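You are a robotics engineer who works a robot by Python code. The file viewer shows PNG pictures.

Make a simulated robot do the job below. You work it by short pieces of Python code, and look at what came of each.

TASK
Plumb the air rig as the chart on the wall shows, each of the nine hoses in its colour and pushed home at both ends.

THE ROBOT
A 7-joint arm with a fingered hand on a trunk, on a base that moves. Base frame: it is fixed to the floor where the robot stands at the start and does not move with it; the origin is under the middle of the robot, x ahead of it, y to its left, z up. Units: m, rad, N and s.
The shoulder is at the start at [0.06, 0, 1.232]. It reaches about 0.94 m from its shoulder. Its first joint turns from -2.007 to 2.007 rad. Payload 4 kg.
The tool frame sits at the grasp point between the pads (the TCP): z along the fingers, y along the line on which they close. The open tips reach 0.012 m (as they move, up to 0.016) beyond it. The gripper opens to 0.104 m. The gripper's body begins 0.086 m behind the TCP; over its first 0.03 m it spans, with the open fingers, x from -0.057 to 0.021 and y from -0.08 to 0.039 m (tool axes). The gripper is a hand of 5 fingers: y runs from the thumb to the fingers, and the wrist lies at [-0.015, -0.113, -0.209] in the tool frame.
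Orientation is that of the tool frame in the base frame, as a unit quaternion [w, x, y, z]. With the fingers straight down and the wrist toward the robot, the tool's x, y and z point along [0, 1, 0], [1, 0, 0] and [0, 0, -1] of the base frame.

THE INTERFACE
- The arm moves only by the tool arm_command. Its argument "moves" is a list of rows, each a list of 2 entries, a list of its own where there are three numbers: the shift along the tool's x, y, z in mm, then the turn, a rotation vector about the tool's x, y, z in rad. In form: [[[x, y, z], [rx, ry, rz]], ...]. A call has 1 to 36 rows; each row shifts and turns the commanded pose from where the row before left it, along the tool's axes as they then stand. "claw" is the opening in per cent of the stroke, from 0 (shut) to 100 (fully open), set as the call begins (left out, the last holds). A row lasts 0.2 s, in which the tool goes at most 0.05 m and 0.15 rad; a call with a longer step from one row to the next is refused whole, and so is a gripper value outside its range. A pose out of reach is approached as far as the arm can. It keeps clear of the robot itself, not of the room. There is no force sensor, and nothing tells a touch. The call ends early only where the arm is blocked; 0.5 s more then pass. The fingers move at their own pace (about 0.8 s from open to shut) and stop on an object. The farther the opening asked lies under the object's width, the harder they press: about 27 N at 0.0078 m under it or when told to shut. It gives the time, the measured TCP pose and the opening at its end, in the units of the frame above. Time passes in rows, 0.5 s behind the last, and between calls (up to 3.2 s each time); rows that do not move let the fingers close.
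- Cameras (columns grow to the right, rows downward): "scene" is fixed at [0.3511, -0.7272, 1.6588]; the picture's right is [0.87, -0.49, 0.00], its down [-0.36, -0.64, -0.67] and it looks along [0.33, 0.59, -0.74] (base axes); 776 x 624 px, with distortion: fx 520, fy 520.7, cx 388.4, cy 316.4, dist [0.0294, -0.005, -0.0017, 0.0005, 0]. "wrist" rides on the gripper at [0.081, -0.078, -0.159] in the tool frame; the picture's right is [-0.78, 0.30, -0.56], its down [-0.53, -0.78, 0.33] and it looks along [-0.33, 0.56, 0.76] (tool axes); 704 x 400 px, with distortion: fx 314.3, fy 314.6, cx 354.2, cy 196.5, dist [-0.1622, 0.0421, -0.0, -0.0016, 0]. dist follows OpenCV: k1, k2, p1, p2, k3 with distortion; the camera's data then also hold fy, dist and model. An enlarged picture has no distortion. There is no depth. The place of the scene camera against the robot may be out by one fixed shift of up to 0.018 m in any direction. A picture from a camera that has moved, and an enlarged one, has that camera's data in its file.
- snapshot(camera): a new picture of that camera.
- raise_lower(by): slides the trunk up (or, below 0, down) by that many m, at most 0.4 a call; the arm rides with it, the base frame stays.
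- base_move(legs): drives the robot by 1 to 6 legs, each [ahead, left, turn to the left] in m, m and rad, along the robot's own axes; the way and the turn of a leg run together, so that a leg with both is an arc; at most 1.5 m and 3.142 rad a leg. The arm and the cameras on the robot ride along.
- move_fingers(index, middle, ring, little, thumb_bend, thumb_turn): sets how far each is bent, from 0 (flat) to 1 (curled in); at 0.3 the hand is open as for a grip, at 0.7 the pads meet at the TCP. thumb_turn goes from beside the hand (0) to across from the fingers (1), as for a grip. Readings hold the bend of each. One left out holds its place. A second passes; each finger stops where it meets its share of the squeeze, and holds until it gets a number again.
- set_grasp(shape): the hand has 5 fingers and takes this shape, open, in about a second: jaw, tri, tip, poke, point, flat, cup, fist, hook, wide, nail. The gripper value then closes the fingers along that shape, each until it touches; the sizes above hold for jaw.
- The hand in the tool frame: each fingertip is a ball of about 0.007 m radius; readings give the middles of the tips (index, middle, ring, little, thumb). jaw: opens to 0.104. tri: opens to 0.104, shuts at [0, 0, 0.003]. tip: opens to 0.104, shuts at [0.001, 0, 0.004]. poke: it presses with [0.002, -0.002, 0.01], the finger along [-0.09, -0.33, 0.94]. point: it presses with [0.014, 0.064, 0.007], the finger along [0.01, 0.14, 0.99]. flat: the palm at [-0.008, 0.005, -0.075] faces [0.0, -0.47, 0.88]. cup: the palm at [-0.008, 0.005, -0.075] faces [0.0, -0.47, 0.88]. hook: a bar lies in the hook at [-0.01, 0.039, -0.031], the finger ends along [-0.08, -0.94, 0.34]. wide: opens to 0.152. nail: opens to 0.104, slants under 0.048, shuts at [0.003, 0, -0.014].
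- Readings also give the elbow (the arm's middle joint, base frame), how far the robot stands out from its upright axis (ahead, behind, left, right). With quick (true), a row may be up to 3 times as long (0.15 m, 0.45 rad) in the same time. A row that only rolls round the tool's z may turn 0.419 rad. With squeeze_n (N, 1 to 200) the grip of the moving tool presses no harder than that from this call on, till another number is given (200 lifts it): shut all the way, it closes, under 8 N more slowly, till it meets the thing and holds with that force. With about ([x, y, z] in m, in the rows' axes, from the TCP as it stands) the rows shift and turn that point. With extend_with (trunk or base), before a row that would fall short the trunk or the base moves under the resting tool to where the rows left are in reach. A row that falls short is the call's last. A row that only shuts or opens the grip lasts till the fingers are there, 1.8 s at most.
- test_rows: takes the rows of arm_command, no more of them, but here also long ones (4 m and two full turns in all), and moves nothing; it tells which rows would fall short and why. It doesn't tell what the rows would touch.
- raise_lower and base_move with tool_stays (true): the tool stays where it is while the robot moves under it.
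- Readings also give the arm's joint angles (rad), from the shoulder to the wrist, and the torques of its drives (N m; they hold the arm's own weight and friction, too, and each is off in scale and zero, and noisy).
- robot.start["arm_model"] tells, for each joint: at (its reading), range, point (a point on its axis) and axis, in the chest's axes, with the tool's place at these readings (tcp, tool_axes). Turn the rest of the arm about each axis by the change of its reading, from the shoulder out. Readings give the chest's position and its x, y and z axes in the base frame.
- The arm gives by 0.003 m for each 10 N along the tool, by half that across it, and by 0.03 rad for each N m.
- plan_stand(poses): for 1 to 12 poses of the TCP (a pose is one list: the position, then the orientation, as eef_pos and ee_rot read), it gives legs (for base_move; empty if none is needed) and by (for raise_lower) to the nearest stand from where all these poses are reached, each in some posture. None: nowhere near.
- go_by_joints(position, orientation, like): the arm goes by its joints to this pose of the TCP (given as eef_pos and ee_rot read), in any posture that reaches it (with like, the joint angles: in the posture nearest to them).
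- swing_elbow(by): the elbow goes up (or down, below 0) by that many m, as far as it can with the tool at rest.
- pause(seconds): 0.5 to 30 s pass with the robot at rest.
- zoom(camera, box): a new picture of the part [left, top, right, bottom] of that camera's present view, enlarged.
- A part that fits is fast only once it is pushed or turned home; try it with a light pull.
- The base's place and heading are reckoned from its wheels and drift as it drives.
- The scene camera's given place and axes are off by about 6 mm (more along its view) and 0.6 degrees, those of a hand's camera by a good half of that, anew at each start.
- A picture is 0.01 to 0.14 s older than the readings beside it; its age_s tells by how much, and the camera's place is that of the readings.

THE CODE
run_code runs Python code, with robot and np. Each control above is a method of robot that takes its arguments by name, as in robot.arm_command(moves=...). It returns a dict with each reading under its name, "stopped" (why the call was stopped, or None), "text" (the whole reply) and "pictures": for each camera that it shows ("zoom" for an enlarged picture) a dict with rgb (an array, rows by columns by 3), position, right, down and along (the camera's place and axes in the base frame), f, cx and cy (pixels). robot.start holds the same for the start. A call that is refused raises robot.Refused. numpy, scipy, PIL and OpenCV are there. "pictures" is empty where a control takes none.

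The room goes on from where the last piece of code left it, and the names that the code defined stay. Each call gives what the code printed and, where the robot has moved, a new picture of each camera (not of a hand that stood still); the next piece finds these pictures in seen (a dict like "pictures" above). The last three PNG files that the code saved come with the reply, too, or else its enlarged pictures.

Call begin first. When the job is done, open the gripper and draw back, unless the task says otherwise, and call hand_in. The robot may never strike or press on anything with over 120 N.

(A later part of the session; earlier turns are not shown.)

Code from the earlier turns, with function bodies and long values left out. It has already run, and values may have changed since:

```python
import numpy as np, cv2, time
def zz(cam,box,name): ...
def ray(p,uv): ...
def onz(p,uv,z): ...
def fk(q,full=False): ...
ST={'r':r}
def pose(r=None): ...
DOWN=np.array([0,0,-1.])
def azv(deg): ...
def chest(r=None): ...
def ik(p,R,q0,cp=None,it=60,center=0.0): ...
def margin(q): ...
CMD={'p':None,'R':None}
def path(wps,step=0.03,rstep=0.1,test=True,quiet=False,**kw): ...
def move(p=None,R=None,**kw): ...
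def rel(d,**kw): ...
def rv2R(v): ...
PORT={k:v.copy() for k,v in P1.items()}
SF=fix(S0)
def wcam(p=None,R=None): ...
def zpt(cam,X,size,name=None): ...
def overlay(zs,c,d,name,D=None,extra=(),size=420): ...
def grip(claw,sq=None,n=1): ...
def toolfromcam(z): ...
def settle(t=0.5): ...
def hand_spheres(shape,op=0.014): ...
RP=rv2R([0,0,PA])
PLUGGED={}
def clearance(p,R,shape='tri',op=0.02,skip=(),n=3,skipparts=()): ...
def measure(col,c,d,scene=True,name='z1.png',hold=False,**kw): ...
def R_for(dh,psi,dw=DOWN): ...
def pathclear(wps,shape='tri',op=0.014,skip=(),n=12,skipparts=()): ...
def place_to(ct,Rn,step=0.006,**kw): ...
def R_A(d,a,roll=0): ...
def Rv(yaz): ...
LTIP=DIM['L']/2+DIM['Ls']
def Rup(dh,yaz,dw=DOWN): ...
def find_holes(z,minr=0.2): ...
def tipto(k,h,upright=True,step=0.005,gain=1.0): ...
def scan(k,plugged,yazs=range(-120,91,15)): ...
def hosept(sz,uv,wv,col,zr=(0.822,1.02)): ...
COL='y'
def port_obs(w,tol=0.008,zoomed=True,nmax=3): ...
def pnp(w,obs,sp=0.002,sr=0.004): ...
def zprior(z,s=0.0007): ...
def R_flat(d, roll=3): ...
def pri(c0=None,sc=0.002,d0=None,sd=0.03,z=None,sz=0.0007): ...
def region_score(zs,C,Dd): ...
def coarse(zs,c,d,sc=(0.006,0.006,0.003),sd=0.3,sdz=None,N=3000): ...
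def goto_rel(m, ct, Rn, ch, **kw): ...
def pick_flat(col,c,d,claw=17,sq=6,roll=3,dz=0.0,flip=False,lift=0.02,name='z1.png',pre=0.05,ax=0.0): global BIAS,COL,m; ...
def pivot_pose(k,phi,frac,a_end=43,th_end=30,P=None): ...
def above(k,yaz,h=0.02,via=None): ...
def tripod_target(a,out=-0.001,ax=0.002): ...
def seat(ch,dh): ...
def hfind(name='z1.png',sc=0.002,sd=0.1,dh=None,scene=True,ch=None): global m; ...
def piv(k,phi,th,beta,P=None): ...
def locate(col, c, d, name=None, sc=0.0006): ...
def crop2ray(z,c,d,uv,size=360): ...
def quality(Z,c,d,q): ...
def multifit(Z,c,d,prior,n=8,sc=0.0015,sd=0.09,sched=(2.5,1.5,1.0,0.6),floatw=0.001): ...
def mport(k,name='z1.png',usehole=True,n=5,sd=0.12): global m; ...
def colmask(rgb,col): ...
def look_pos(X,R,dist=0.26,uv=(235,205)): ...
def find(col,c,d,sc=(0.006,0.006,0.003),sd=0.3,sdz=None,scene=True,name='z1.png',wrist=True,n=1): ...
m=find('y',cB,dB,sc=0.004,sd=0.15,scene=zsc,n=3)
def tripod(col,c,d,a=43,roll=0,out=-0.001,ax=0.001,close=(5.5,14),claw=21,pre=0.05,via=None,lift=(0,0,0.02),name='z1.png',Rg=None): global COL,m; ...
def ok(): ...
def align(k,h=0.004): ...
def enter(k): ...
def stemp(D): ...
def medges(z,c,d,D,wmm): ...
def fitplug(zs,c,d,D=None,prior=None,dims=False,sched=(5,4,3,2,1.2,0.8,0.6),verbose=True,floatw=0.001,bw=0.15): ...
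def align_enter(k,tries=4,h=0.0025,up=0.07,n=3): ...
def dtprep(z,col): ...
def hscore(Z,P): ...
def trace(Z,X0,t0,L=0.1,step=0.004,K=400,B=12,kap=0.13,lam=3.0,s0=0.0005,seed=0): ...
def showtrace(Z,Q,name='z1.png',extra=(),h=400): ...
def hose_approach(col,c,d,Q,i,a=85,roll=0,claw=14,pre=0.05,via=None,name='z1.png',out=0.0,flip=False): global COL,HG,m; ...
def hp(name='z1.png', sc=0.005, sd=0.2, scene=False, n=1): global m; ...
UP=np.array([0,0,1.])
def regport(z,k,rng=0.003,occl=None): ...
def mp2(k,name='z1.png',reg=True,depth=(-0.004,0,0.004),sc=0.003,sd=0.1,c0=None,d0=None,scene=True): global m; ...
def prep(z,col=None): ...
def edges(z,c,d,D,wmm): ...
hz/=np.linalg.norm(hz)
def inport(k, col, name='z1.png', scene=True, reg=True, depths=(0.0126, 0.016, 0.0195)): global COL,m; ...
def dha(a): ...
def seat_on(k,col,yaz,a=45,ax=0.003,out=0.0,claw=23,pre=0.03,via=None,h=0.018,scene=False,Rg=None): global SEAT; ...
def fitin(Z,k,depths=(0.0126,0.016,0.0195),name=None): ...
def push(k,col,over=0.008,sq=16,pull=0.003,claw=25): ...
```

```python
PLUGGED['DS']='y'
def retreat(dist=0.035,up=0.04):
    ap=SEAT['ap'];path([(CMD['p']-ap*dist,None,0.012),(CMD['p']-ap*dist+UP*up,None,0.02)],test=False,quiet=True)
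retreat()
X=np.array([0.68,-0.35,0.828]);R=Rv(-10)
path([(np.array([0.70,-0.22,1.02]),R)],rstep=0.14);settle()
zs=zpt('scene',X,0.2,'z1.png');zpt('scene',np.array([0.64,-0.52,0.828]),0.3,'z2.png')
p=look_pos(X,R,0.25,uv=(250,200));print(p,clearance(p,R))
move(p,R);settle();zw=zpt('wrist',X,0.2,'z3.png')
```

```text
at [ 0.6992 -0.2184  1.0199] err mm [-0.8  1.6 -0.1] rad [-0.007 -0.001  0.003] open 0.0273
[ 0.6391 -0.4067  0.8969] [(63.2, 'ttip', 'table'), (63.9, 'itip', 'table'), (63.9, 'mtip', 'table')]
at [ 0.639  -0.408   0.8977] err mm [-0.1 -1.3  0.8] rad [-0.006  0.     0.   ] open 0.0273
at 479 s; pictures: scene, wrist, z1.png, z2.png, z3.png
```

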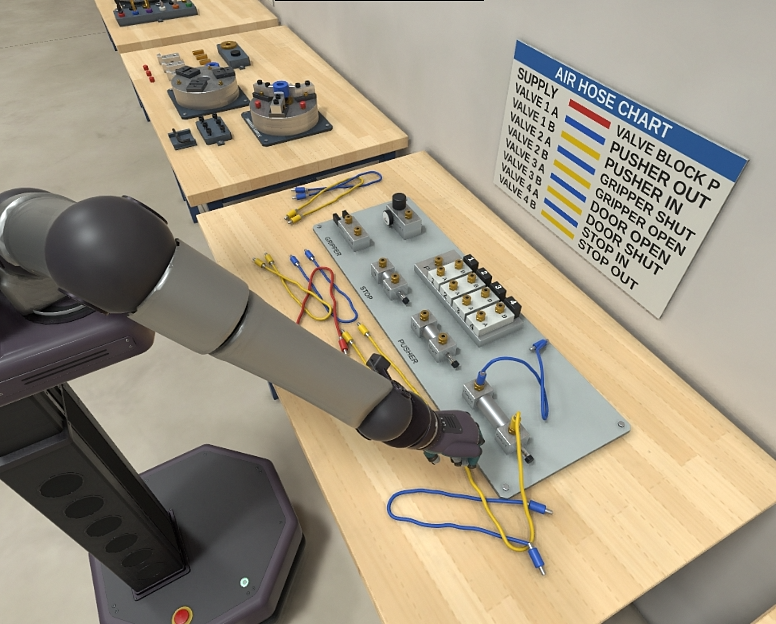

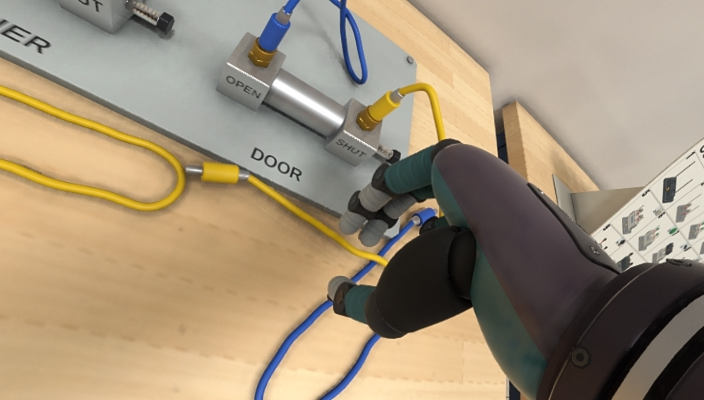

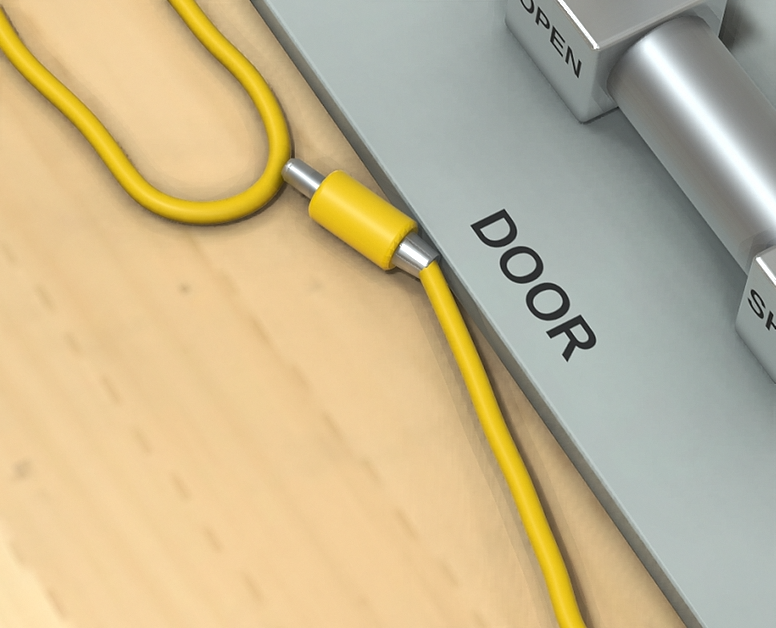

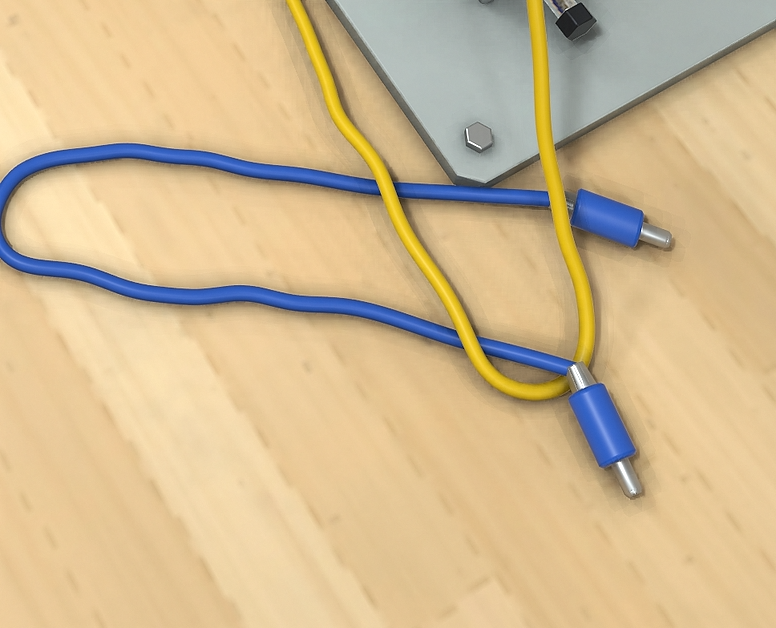

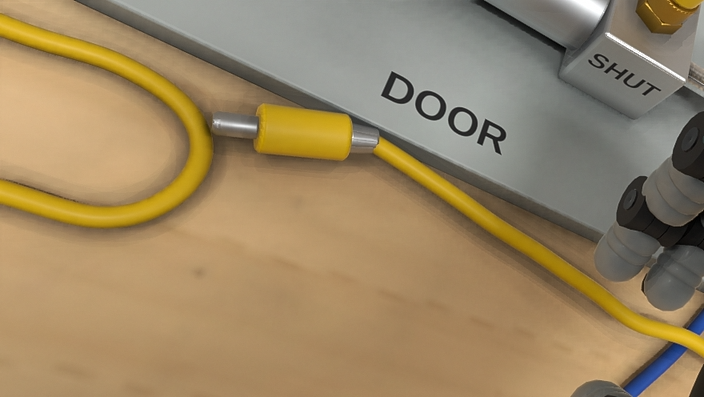

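```python
Z=[dtprep(zs,'y'),dtprep(zw,'y')]
c0=onz(zs,(362,220),0.829);d0=onz(zs,(300,178),0.829)-c0;d0/=np.linalg.norm(d0)
c,d,s=coarse(Z,c0,d0,0.003,0.1);c,d,q=multifit(Z,c,d,pri(c,0.003,d,0.2),n=2);print(c,d,q)
t0=onz(zs,(460,335),0.828)-(c-d*0.022)
Q,s=trace(Z,c-d*0.022+t0/np.linalg.norm(t0)*0.003,t0,0.12);print(np.round(np.c_[Q,s,(RP.T@Q.T)[0]-0.712],4))
showtrace(Z,Q,extra=[c,c+d*LTIP])
```

```text
[ 0.69   -0.3234  0.8276] [-0.3206  0.9468 -0.0274] [106, 118]
[[ 0.6953 -0.348   0.8283  0.9248 -0.0059]
 [ 0.6947 -0.3517  0.8281  0.9488 -0.0065]
 [ 0.6939 -0.3555  0.828   0.9486 -0.0071]
 [ 0.693  -0.3593  0.8279  0.9441 -0.0079]
 [ 0.6921 -0.3632  0.8279  0.9274 -0.0087]
 [ 0.6912 -0.3672  0.8279  0.9343 -0.0095]
 [ 0.6902 -0.3712  0.828   0.9327 -0.0103]
 [ 0.6892 -0.3751  0.8281  0.9313 -0.0112]
 [ 0.6882 -0.3789  0.8282  0.9287 -0.0121]
 [ 0.687  -0.3827  0.8284  0.9361 -0.0131]
 [ 0.6859 -0.3864  0.8287  0.9249 -0.0141]
 [ 0.6848 -0.3902  0.829   0.9366 -0.0151]
 [ 0.6838 -0.3942  0.8294  0.9202 -0.016 ]
 [ 0.6828 -0.3981  0.8298  0.9178 -0.0169]
 [ 0.6819 -0.4019  0.8303  0.9221 -0.0177]
 [ 0.6809 -0.4057  0.8308  0.9113 -0.0185]
 [ 0.6798 -0.4095  0.8312  0.9079 -0.0195]
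 [ 0.6787 -0.4133  0.8316  0.9102 -0.0205]
 [ 0.6775 -0.4171  0.832   0.9174 -0.0215]
 [ 0.6765 -0.4209  0.8323  0.9106 -0.0225]
 [ 0.6754 -0.4248  0.8327  0.9138 -0.0234]
 [ 0.6742 -0.4285  0.8331  0.903  -0.0245]
 [ 0.673  -0.4323  0.8335  0.9002 -0.0256]
 [ 0.6715 -0.436   0.8339  0.918  -0.0269]
 [ 0.6701 -0.4398  0.8342  0.9141 -0.0282]
 [ 0.6689 -0.4436  0.8344  0.9107 -0.0293]
 [ 0.668  -0.4474  0.8347  0.145  -0.0301]
 [ 0.6676 -0.4514  0.8351  0.1479 -0.0304]
 [ 0.6675 -0.4554  0.8356  0.1532 -0.0304]
 [ 0.6676 -0.4594  0.8361  0.1466 -0.0301]
 [ 0.6678 -0.4633  0.8367  0.1529 -0.0298]]
at 479 s; pictures: z1.png
```

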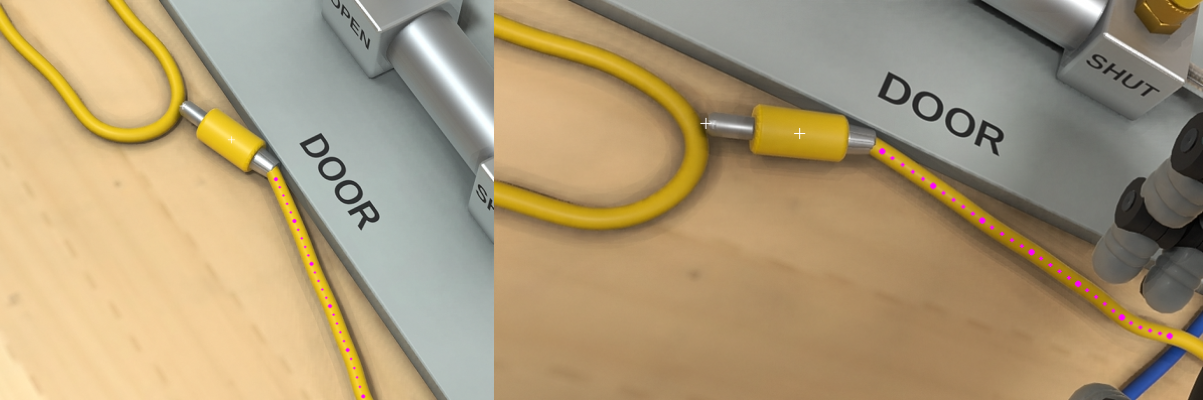

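```python
dz=0.8288-c[2];c=c+[0,0,dz];Q=Q+[0,0,dz]
# lateral shift so that the fingers miss the panel edge
Qs=Q+np.array([-0.0025,0,0])
hose_approach('y',c,d,Qs,15,a=90,roll=0,claw=12,pre=0.04)
print(pose()[0],np.round(np.array(ST['r']['fingertips'])*1000,1).tolist())
```

```text
clear [(33.8, 'itip', 'panel', 1.0), (10.7, 'itip', 'panel', 1.0), (-0.3, 'itip', 'panel', 1.0)]
  t=481.3 locate score 1.00 inl [109] shift [ 0.4  0.5 -1.2] hand [ 82.5 -11.1  12.6] a=97.0 dy=-0.57
  t=482.9 locate score 1.00 inl [112] shift [ 0.7  0.4 -1.3] hand [82.9 -8.5 -2.7] a=97.5 dy=-0.57
   e [0.9 0.8 0.1]
  t=484.2 locate score 1.00 inl [118] shift [ 1.3 -0.1 -0.7] hand [81.5 -9.7 -2.3] a=97.3 dy=-0.57
   e [-0.6 -0.7  0.6]
[ 0.6774 -0.4026  0.8358] [[9.1, 13.1, 3.8], [-10.1, 12.7, 4.2], [-24.9, -6.8, -54.6], [-36.1, -8.7, -62.0], [0.1, -14.0, 2.8]]
at 485 s; pictures: scene, wrist, z1.png
```

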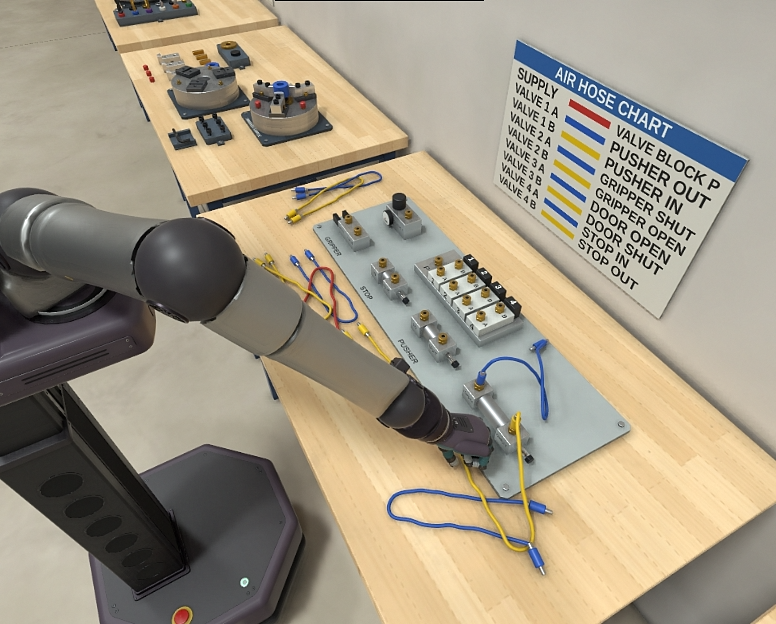

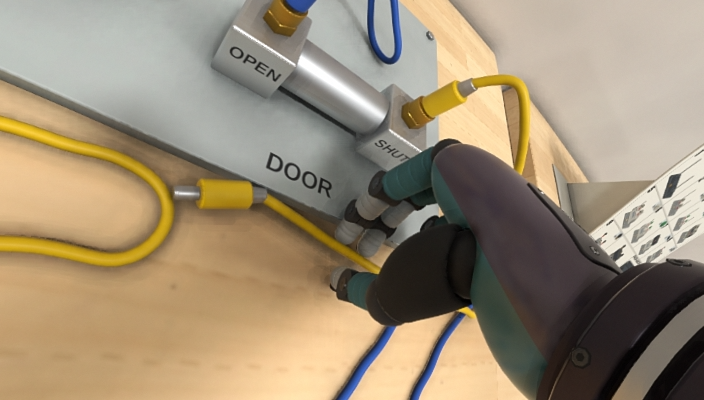

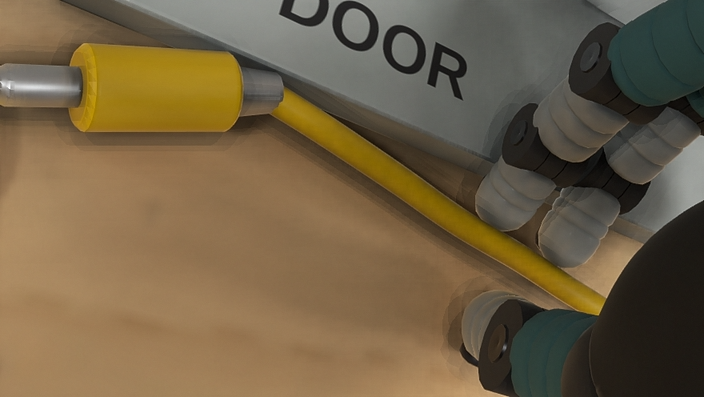

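```python
rel([0,0,-0.0006],test=False,quiet=True)
grip(0,sq=10)
path([(CMD['p']+[-0.003,0,0.015],None,0.006),(CMD['p']+[-0.01,-0.01,0.13],None,0.015)],test=False,quiet=True);settle(1.0)
print(ST['r']['opening'],np.round(np.array(ST['r']['fingertips'])*1000,1).tolist())
zpt('wrist',pose()[0]+pose()[1]@[0.03,-0.01,0.03],0.2,'z1.png');
```

```text
0.0 [[10.1, 1.9, 3.3], [-8.1, 2.7, 4.0], [-25.0, -3.1, -64.9], [-37.2, -5.6, -69.7], [0.5, -10.5, 4.4]]
at 491 s; pictures: scene, wrist, z1.png
```

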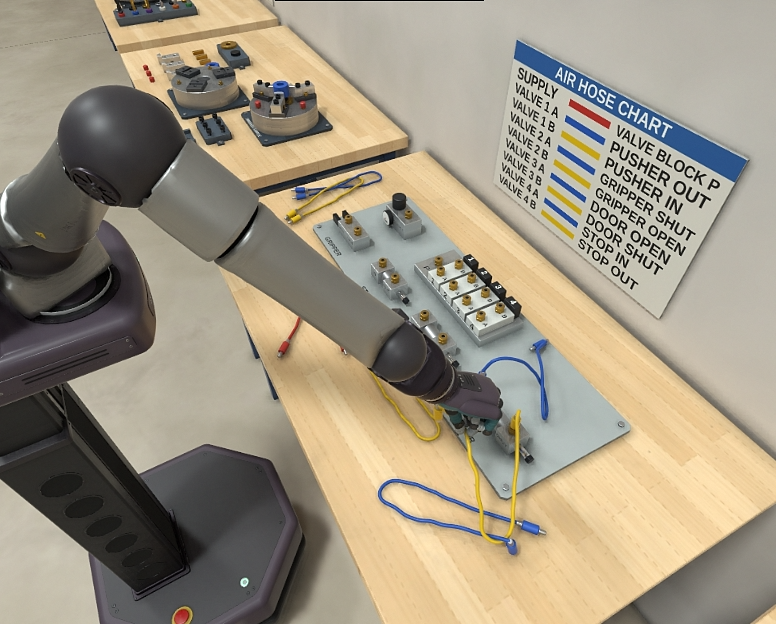

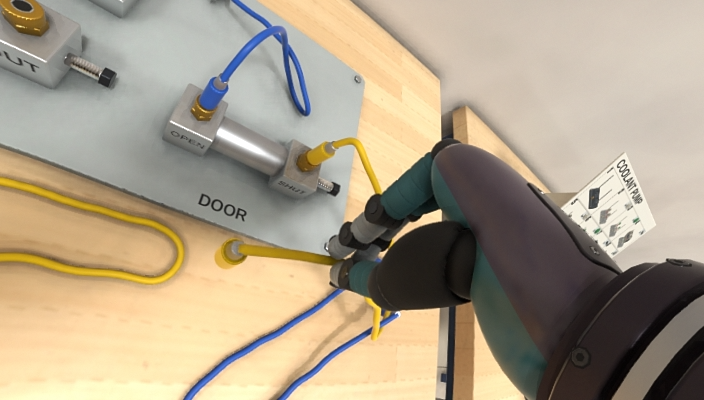

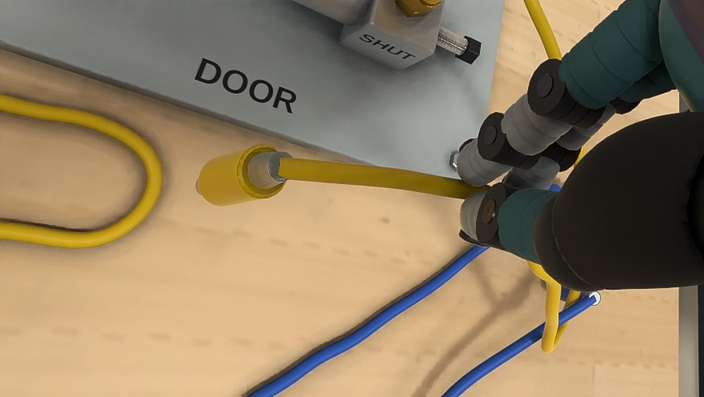

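```python
zz('scene',[360,400,600,590],'z1.png');zz('wrist',[300,260,460,360],'z2.png');
```

```text
at 495 s; pictures: z1.png, z2.png
```

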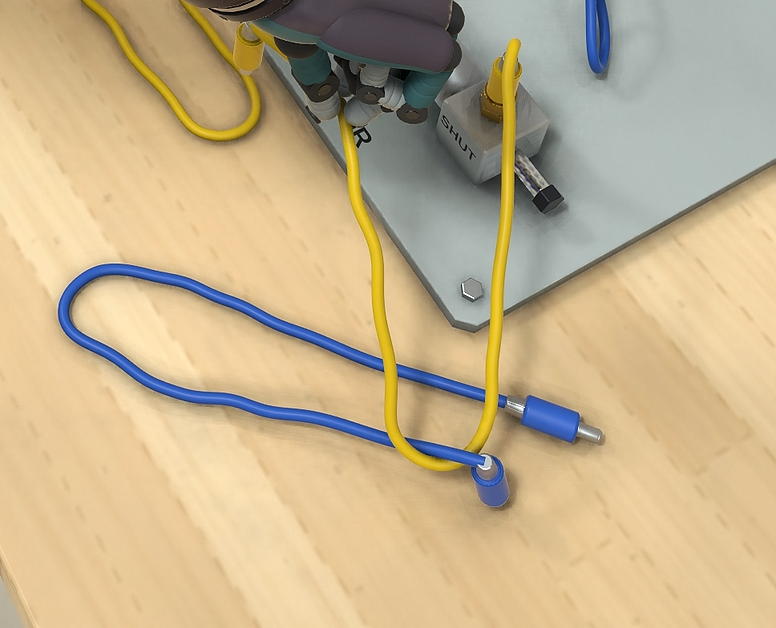

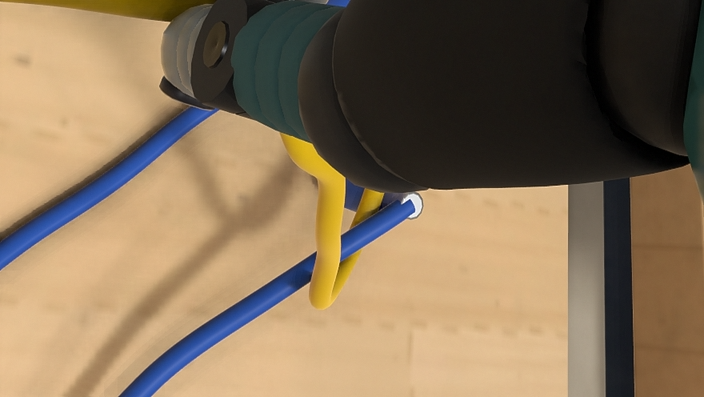

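```python
path([(np.array([0.68,-0.45,1.03]),None,0.012),(np.array([0.80,-0.47,1.03]),None,0.012)],quiet=True);settle(1.0)
zz('scene',[380,340,680,590],'z1.png');print(ST['r']['opening'])
```

```text
0.0
at 501 s; pictures: scene, wrist, z1.png
```

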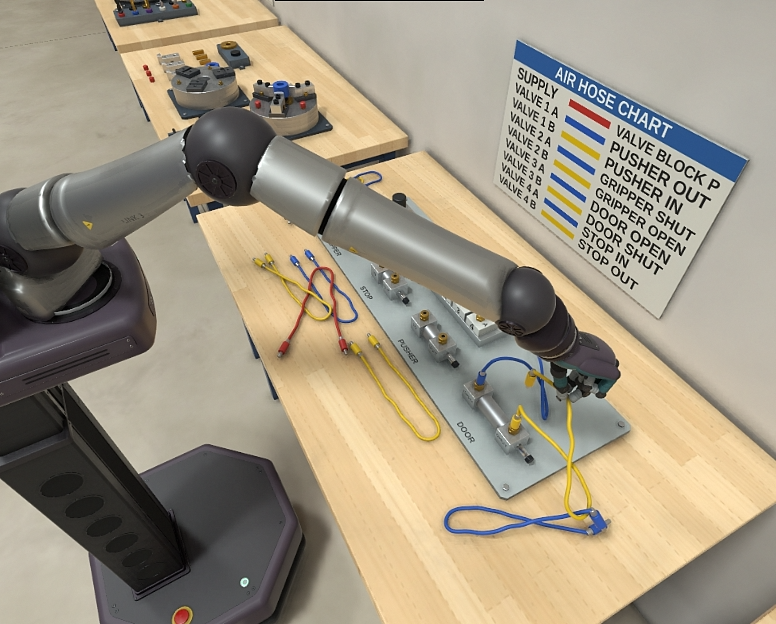

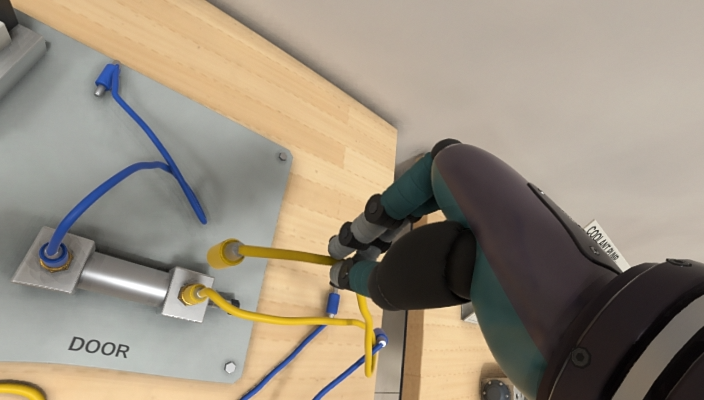

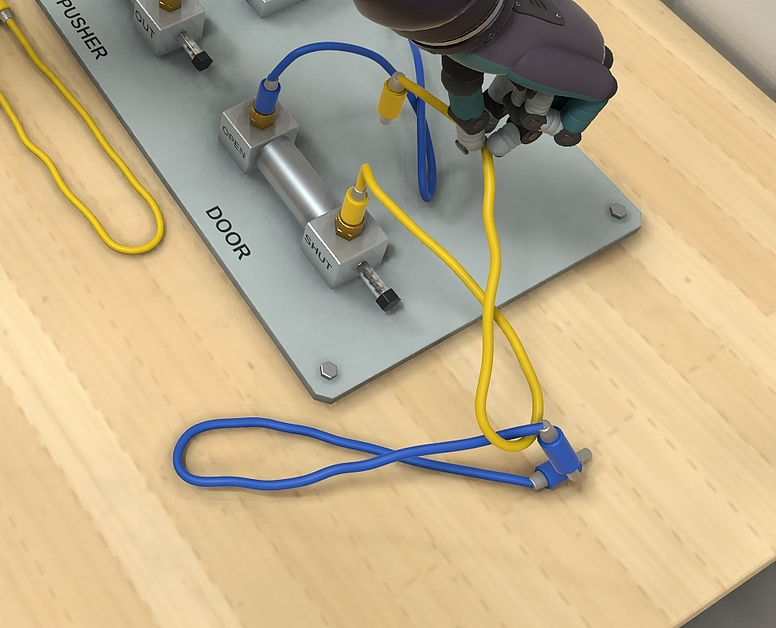

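```python
Rz=lambda deg: rv2R(UP*np.radians(deg))
print(CMD['R'][:,0],CMD['R'][:,1])
path([(np.array([0.88,-0.42,1.04]),Rz(20)@CMD['R'],0.012),(np.array([0.92,-0.33,1.03]),Rz(30)@CMD['R'],0.012)],quiet=True);settle(1.0)
zz('scene',[420,260,720,560],'z1.png');print(ST['r']['opening'])
```

```text
[ 0.2576  0.9595 -0.114 ] [ 0.9658 -0.2593  0.    ]
0.0
at 506 s; pictures: scene, wrist, z1.png
```

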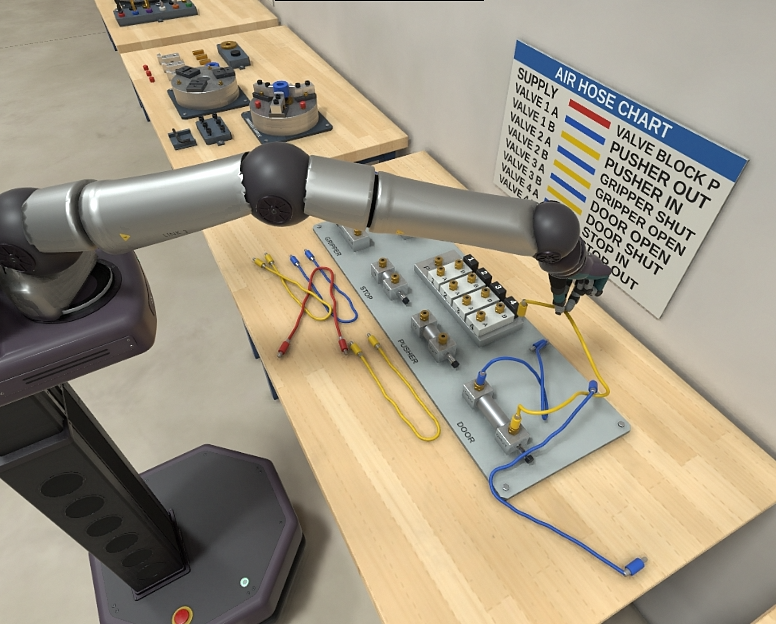

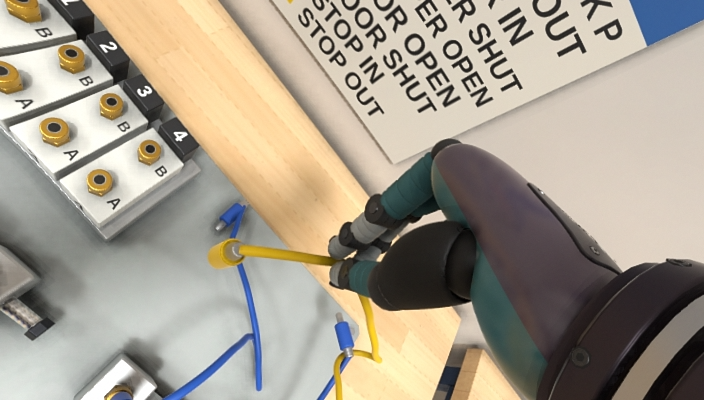

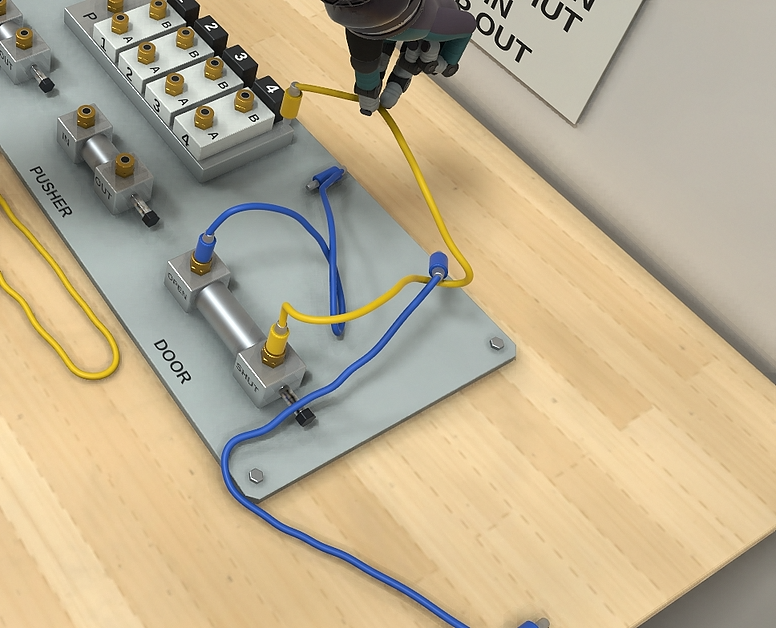

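```python
Rn=rv2R(CMD['R'][:,0]*np.radians(-20))@CMD['R'];print(Rn[:,2])
path([(np.array([0.96,-0.31,0.95]),Rn,0.01)],quiet=True);settle(1.0)
zz('scene',[440,280,740,600],'z1.png');print(ST['r']['opening'])
```

```text
[ 0.3581 -0.0151 -0.9336]
0.0
at 510 s; pictures: scene, wrist, z1.png
```

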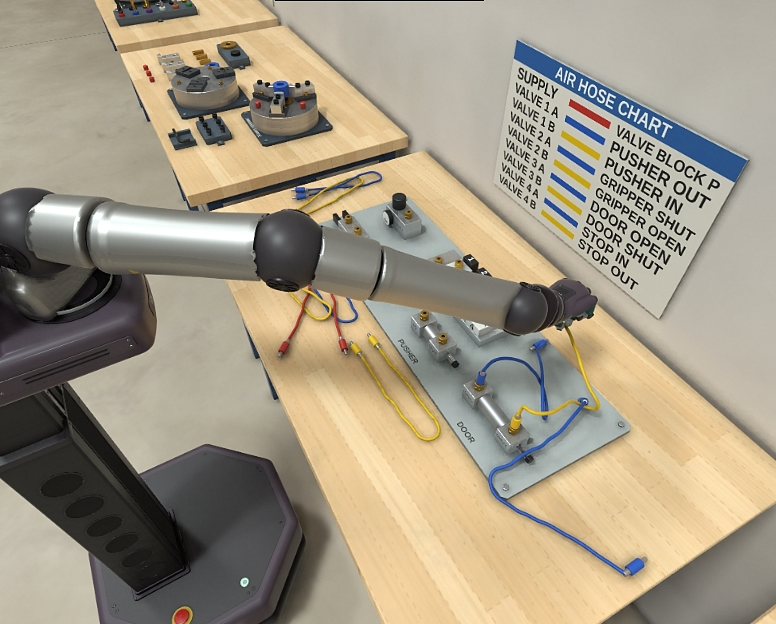

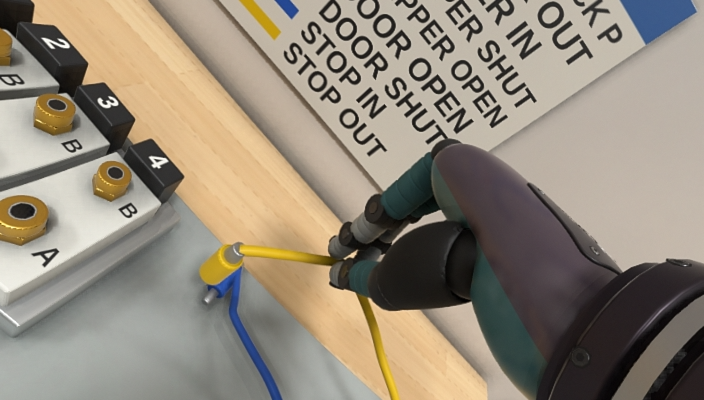

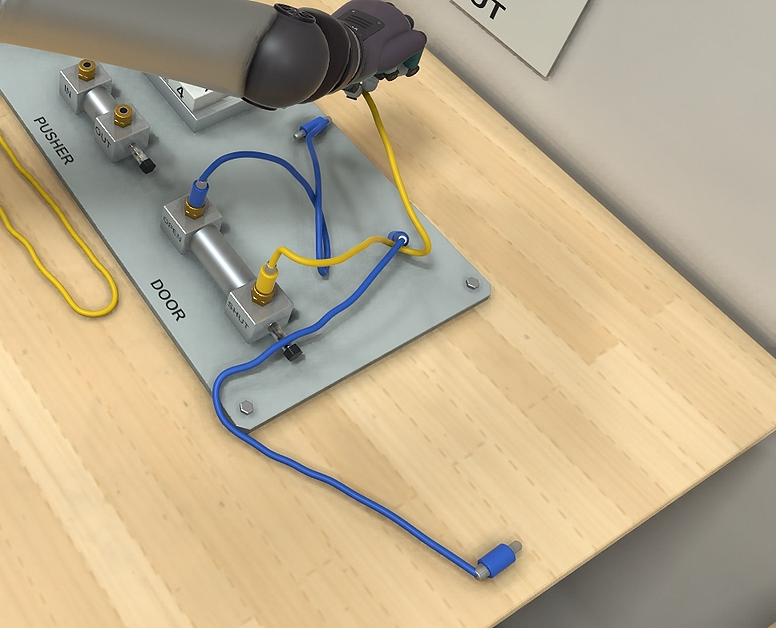

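```python
pm,Rm=pose();w=wcam()
o,v=ray(w,(220,266));X=o+v*0.19
m=find('y',X,DOWN,sc=0.008,sd=0.03,scene=False);COL='y'
top=m['c']-m['d']*0.022;TOPH=m['Rt'].T@(top-m['pt']);print(TOPH,np.linalg.norm(TOPH))
def segd(a,b,c_,d_):
    t=np.linspace(0,1,25)[:,None];A=a+(b-a)*t;u=d_-c_;s=np.clip((A-c_)@u/(u@u),0,1)[:,None];return np.linalg.norm(A-c_-s*u,axis=1).min()
def armpts(q,cp=None):
    c_,Rc=chest()
    if cp is not None:c_=np.array(cp)
    pp,RR,pts,axs=fk(q,True);return [Rc@x+c_ for x in pts]
def sight(p,R,X,q0=None,cp=None):
    q,e,el=ik(p,R,ST['r']['joint angles'] if q0 is None else q0,cp,center=0.3)
    A=armpts(q,cp);S=SF['position'];out=[(segd(A[1],A[3],S,X)-0.065,'upper'),(segd(A[3],A[5],S,X)-0.048,'fore')]
    u=X-S
    for hn,(c_,r_) in hand_spheres('tri',0.003).items():
        Y=p+R@np.array(c_);s=np.clip((Y-S)@u/(u@u),0,1);out.append((np.linalg.norm(Y-S-s*u)-r_,hn))
    o=min(out);return round(o[0]*1000),o[1],(round(margin(q),2) if e<1e-3 else None)
def Rh(xaz,pitch=0,roll=0): return R_A(azv(xaz)*np.cos(np.radians(pitch))+DOWN*np.sin(np.radians(pitch)),90,roll)
k='3B'
for xaz in (60,80,100,120):
  for pitch,roll in ((0,0),(0,15),(25,0),(25,-15),(45,0),(45,-20)):
    R=Rh(xaz,pitch,roll);p=PORT[k]+UP*(0.047+0.003)-R@TOPH
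    print(xaz,pitch,roll,np.round(p,3),sight(p,R,PORT[k]+UP*0.012),clearance(p-UP*0.012,R,op=0.003,n=1))
```

```text
t=510.0 score 0.93 inl [47] c [ 0.9238 -0.2589  0.9024] az 4 pitch -90 | hand [ 64.  -36.5  27.4] a=7.2 dy=-0.34
[ 0.0614 -0.029   0.0068] 0.068282804232853
60 0 0 [ 0.923 -0.196  0.947] (16, 'tdip', 0.93) [(33.8, 'ttip', '4B')]
60 0 15 [ 0.923 -0.196  0.94 ] (21, 'tdip', 0.5) [(24.6, 'itip', '4B')]
60 25 0 [ 0.927 -0.188  0.973] (28, 'ttip', 0.71) [(56.4, 'itip', '4B')]
60 25 -15 [ 0.926 -0.184  0.979] (28, 'tdip', 1.04) [(63.4, 'ttip', '4B')]
60 45 0 [ 0.934 -0.176  0.989] (39, 'ttip', 0.32) [(71.2, 'itip', '4B')]
60 45 -20 [ 0.934 -0.168  0.995] (43, 'ttip', 0.93) [(80.3, 'ttip', '4B')]
80 0 0 [ 0.946 -0.194  0.947] (34, 'tpip', 0.77) [(33.8, 'ttip', '4B')]
80 0 15 [ 0.947 -0.194  0.94 ] (40, 'tdip', None) [(28.5, 'itip', 'sol')]
80 25 0 [ 0.948 -0.185  0.973] (44, 'tdip', 0.81) [(58.9, 'ttip', '4B')]
80 25 -15 [ 0.946 -0.182  0.979] (40, 'tdip', 1.11) [(63.5, 'ttip', '4B')]
80 45 0 [ 0.95  -0.171  0.989] (52, 'ttip', 0.75) [(74.7, 'itip', '4B')]
80 45 -20 [ 0.947 -0.164  0.995] (52, 'tdip', 1.15) [(80.7, 'ttip', '4B')]
100 0 0 [ 0.968 -0.184  0.947] (52, 'tdip', 0.47) [(37.6, 'ttip', 'sol')]
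100 0 15 [ 0.968 -0.183  0.94 ] (-4, 'fore', None) [(28.5, 'itip', 'sol')]
100 25 0 [ 0.966 -0.175  0.973] (56, 'tdip', 0.83) [(60.7, 'itip', 'sol')]
100 25 -15 [ 0.963 -0.172  0.979] (50, 'tpip', 1.08) [(66.0, 'ttip', '4B')]
100 45 0 [ 0.964 -0.161  0.989] (63, 'tdip', 0.96) [(75.3, 'itip', 'sol')]
100 45 -20 [ 0.958 -0.155  0.995] (58, 'tdip', 1.18) [(83.0, 'ttip', '4B')]
120 0 0 [ 0.984 -0.167  0.947] (24, 'fore', None) [(37.8, 'ttip', 'sol')]
120 0 15 [ 0.985 -0.166  0.94 ] (-27, 'fore', None) [(31.0, 'itip', 'sol')]
120 25 0 [ 0.98  -0.159  0.973] (67, 'tdip', 0.77) [(61.5, 'itip', 'sol')]
120 25 -15 [ 0.976 -0.158  0.979] (45, 'wrist', 0.93) [(67.8, 'ttip', 'sol')]
120 45 0 [ 0.973 -0.147  0.989] (69, 'tdip', 1.06) [(75.4, 'itip', 'sol')]
120 45 -20 [ 0.966 -0.143  0.995] (59, 'tpip', 1.1) [(84.2, 'itip', 'sol')]
at 510 s; pictures: z1.png
```

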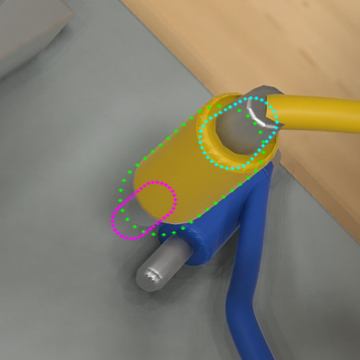

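```python
def dang(k,name='z1.png',sc=0.004,depth=(-0.004,0,0.004),reg=True,scene=True):
    global TOPH
    pm,Rm=pose();c0=pm+Rm@TOPH+DOWN*0.022
    mp2(k,name,c0=c0,d0=DOWN,sc=sc,sd=0.03,depth=depth,reg=reg,scene=scene)
    TOPH=m['Rt'].T@(m['c']-m['d']*0.022-m['pt']);return m
R=Rh(105,35,-10);p=PORT['3B']+UP*(0.047+0.03)-R@TOPH
wps=[(CMD['p']+[0,0.02,0.06],CMD['R']),(p+UP*0.01,R),(p,R)]
print(pathclear(wps,op=0.003))
path(wps,step=0.012,rstep=0.08);settle(1.5)
dang('3B',sc=0.006);zz('scene',[420,220,740,600],'z2.png');
```

```text
[(110.4, 'ttip', 'panel', 0.08), (118.7, 'ttip', '4B', 0.75), (112.2, 'ttip', '4B', 1.0)]
at [ 0.9683 -0.1611  1.0098] err mm [ 2.2  2.  -2.6] rad [ 0.001  0.002 -0.002] open 0.0
  t=516.8 inl [72, 94] reg 4.9 [ 0.   0.2 -0.1] hand [ 73.  -26.9  24. ] TIP [ 7.8  2.  27.5] tilt [ 0.4 -0.2] open 0.0
at 517 s; pictures: scene, wrist, z1.png, z2.png
```

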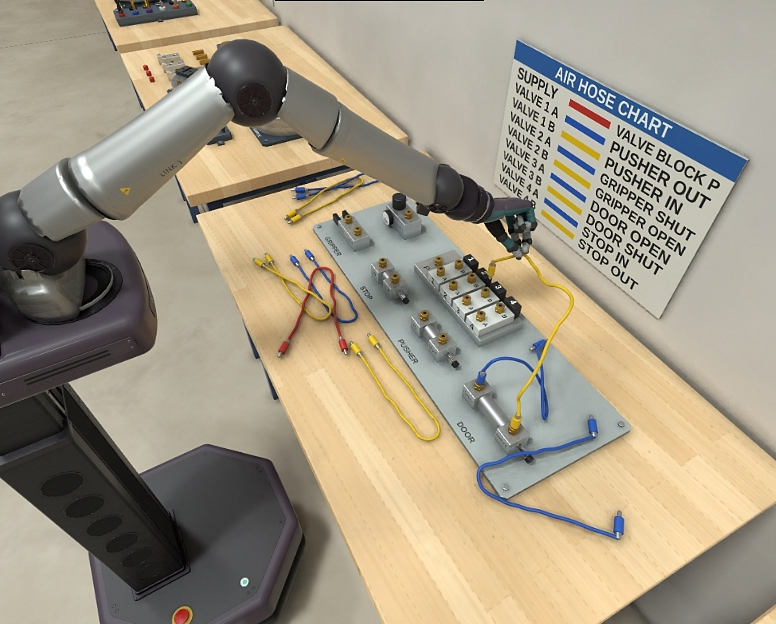

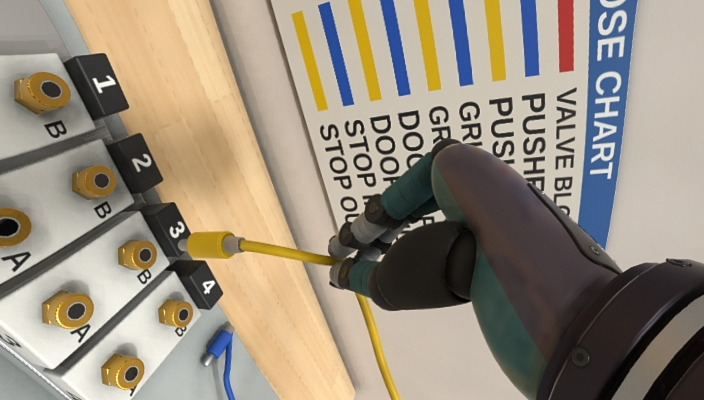

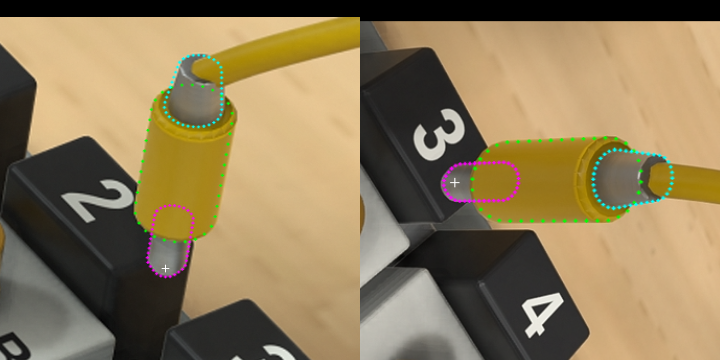

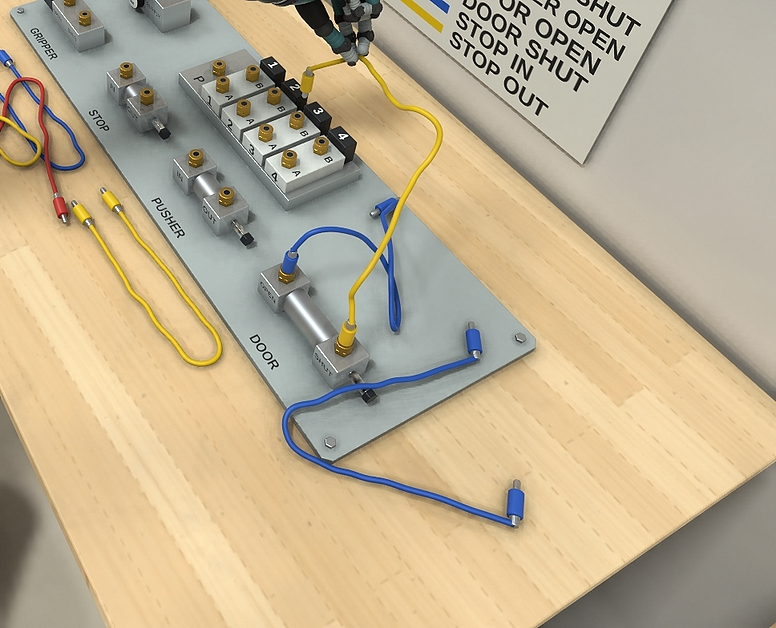

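```python
def dang_enter(k,h=0.003,depth=0.0085,tries=5,tol=0.8,name='z1.png'):
    for i in range(tries):
        if min(m['q'])<20: raise RuntimeError('poor fit')
        e=m['err']/1000
        if np.linalg.norm(m['err'][:2])<tol and m['err'][2]<5.5: break
        hh=h if (np.linalg.norm(e[:2])<0.004 or e[2]<0.006) else max(h,0.006)
        rel([-e[0],-e[1],hh-e[2]],step=0.004,test=False,quiet=True);settle(0.8)
        dang(k,name,sc=0.002,depth=(-0.002,0.002) if min(m['q'])<50 else (0,))
    else: raise RuntimeError('not aligned')
    path([(CMD['p']+[-e[0]*0.7,-e[1]*0.7,0],None,0.003),(CMD['p']+[-e[0]*0.7,-e[1]*0.7,-e[2]-depth],None,0.002)],test=False,quiet=True);settle()
    pm,Rm=pose();mp2(k,'z2.png',c0=PORT[k]+UP*0.02,d0=DOWN,sc=0.003,sd=0.1,depth=(0,))
dang_enter('3B')
```

```text
t=519.3 inl [76, 82] reg 4.1 [-0.1 -0.1 -0. ] hand [ 72.8 -26.8  24.4] TIP [-1.  -0.8  7.7] tilt [0.2 0. ] open 0.0
  t=520.9 inl [2, 74] reg 4.6 [-0.1 -0.1 -0.1] hand [ 73.7 -28.   21.8] TIP [-0.8  0.3  4.6] tilt [ 1.9 -1.4] open 0.0
Traceback (most recent call last):
  File "code130", line 12, in <module>
    dang_enter('3B')
    ~~~~~~~~~~^^^^^^
  File "code130", line 3, in dang_enter
    if min(m['q'])<20: raise RuntimeError('poor fit')
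                       ^^^^^^^^^^^^^^^^^^^^^^^^^^^^^^
RuntimeError: poor fit
at 521 s; pictures: scene, wrist, z1.png
```

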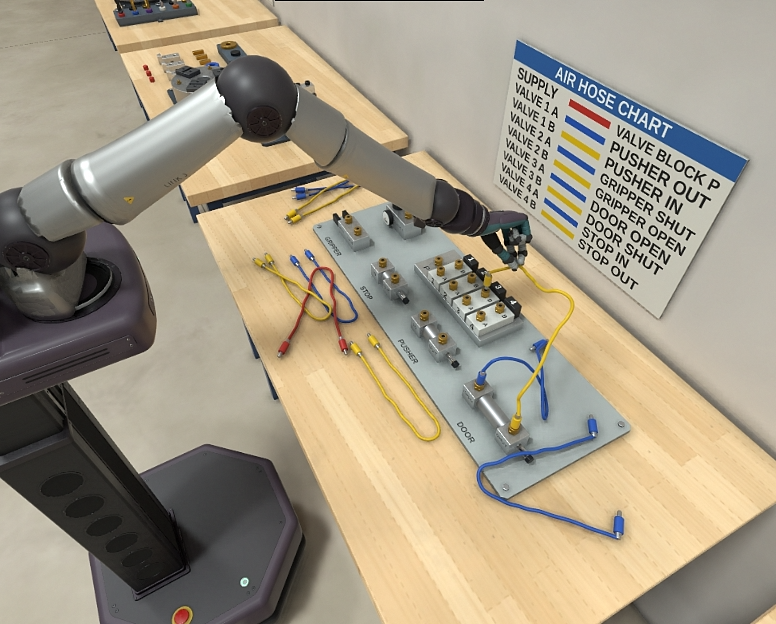

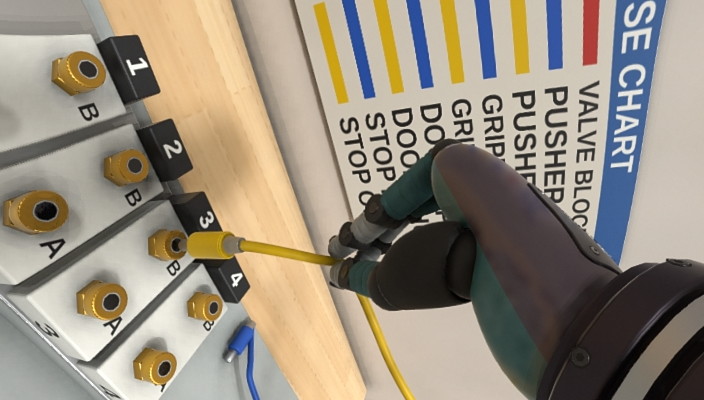

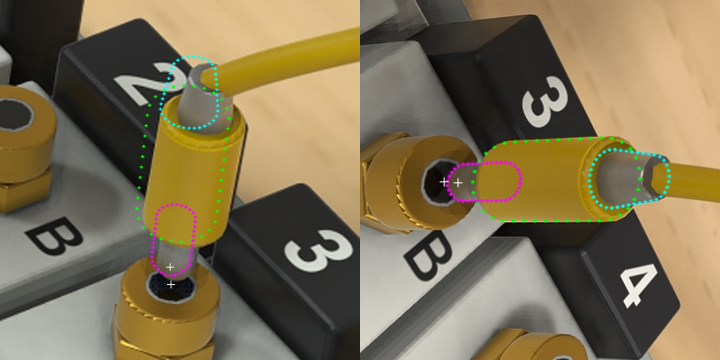

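```python
def mp2(k,name='z1.png',reg=True,depth=None,sc=0.003,sd=0.1,c0=None,d0=None,scene=True,good=55):
    global m
    P=PORT[k];pm,Rm=pose();c=pm+Rm@m['ch'] if c0 is None else np.array(c0);d=Rm@m['dh'] if d0 is None else np.array(d0);mid=(c+P)/2
    sz=max(0.11,np.linalg.norm(c-P)+0.06)
    zw=prep(zpt('wrist',mid,sz),COL);zs=prep(zpt('scene',mid,0.12),COL);sh=np.zeros(3);rs_=0
    if reg:
        sh,rs_=regport(zw,k)
        if rs_>2.3 and np.linalg.norm(sh)<0.0026: zw['position']=zw['position']+sh;zw['exact']=True
    cp,dp=c.copy(),d.copy();Z=[zs,zw] if scene else [zw];best=None
    def tryit(c1,d1):
        nonlocal best
        c2,d2,q=fitplug(Z,c1,d1,sched=(2.2,1.3,0.8,0.6),bw=0.2,verbose=False,prior=pri(cp,sc*2,dp,sd))
        s2=quality(Z,c2,d2,q)+min(q)
        if best is None or s2>best[0]: best=(s2,c2,d2,q,zw['position'].copy())
        return min(best[3])>=good
    c1,d1,s=coarse(Z,c,d,sc,sd,N=1500)
    if not tryit(c1,d1) and not tryit(cp,dp):
        c1,d1,s=coarse([zw],c,d,sc,sd,N=1000);v=c1-zw['position'];v/=np.linalg.norm(v);c1=c1-v*((c1-cp)@v)
        for o in (0,0.003,-0.003,0.006,-0.006):
            if tryit(c1+v*o,d1): break
    _,c,d,q,zw['position']=best
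    pt,Rt=toolfromcam(zw);ch=Rt.T@(c-pt);dh=Rt.T@d;tip=c+d*LTIP
    m=dict(c=c,d=d,ch=ch,dh=dh,pt=pt,Rt=Rt,q=q,Z=Z,tip=tip,err=(tip-P)*1000)
    print('  t=%.1f inl'%ST['r']['t'],q,'reg %.1f'%rs_,np.round(sh*1000,1),'hand',np.round(ch*1000,1),'TIP',np.round(m['err'],1),'tilt',np.round(np.degrees(d[:2]),1),'open',ST['r']['opening'])
    if name: overlay(Z,c,d,name,extra=[P,tip],size=360)
    return m
dang('3B');dang_enter('3B')
```

```text
t=520.9 inl [77, 101] reg 4.5 [-0.1 -0.1 -0.1] hand [ 73.  -27.2  23.7] TIP [-0.1 -0.2  3.6] tilt [0.1 0. ] open 0.0
  t=523.3 inl [89, 88] reg 2.9 [ 0.4  1.9 -1.5] hand [ 73.8 -24.3  14.6] TIP [ 0.9  8.9 -0.7] tilt [2.6 4.6] open 0.0
at 523 s; pictures: scene, wrist, z1.png, z2.png
```

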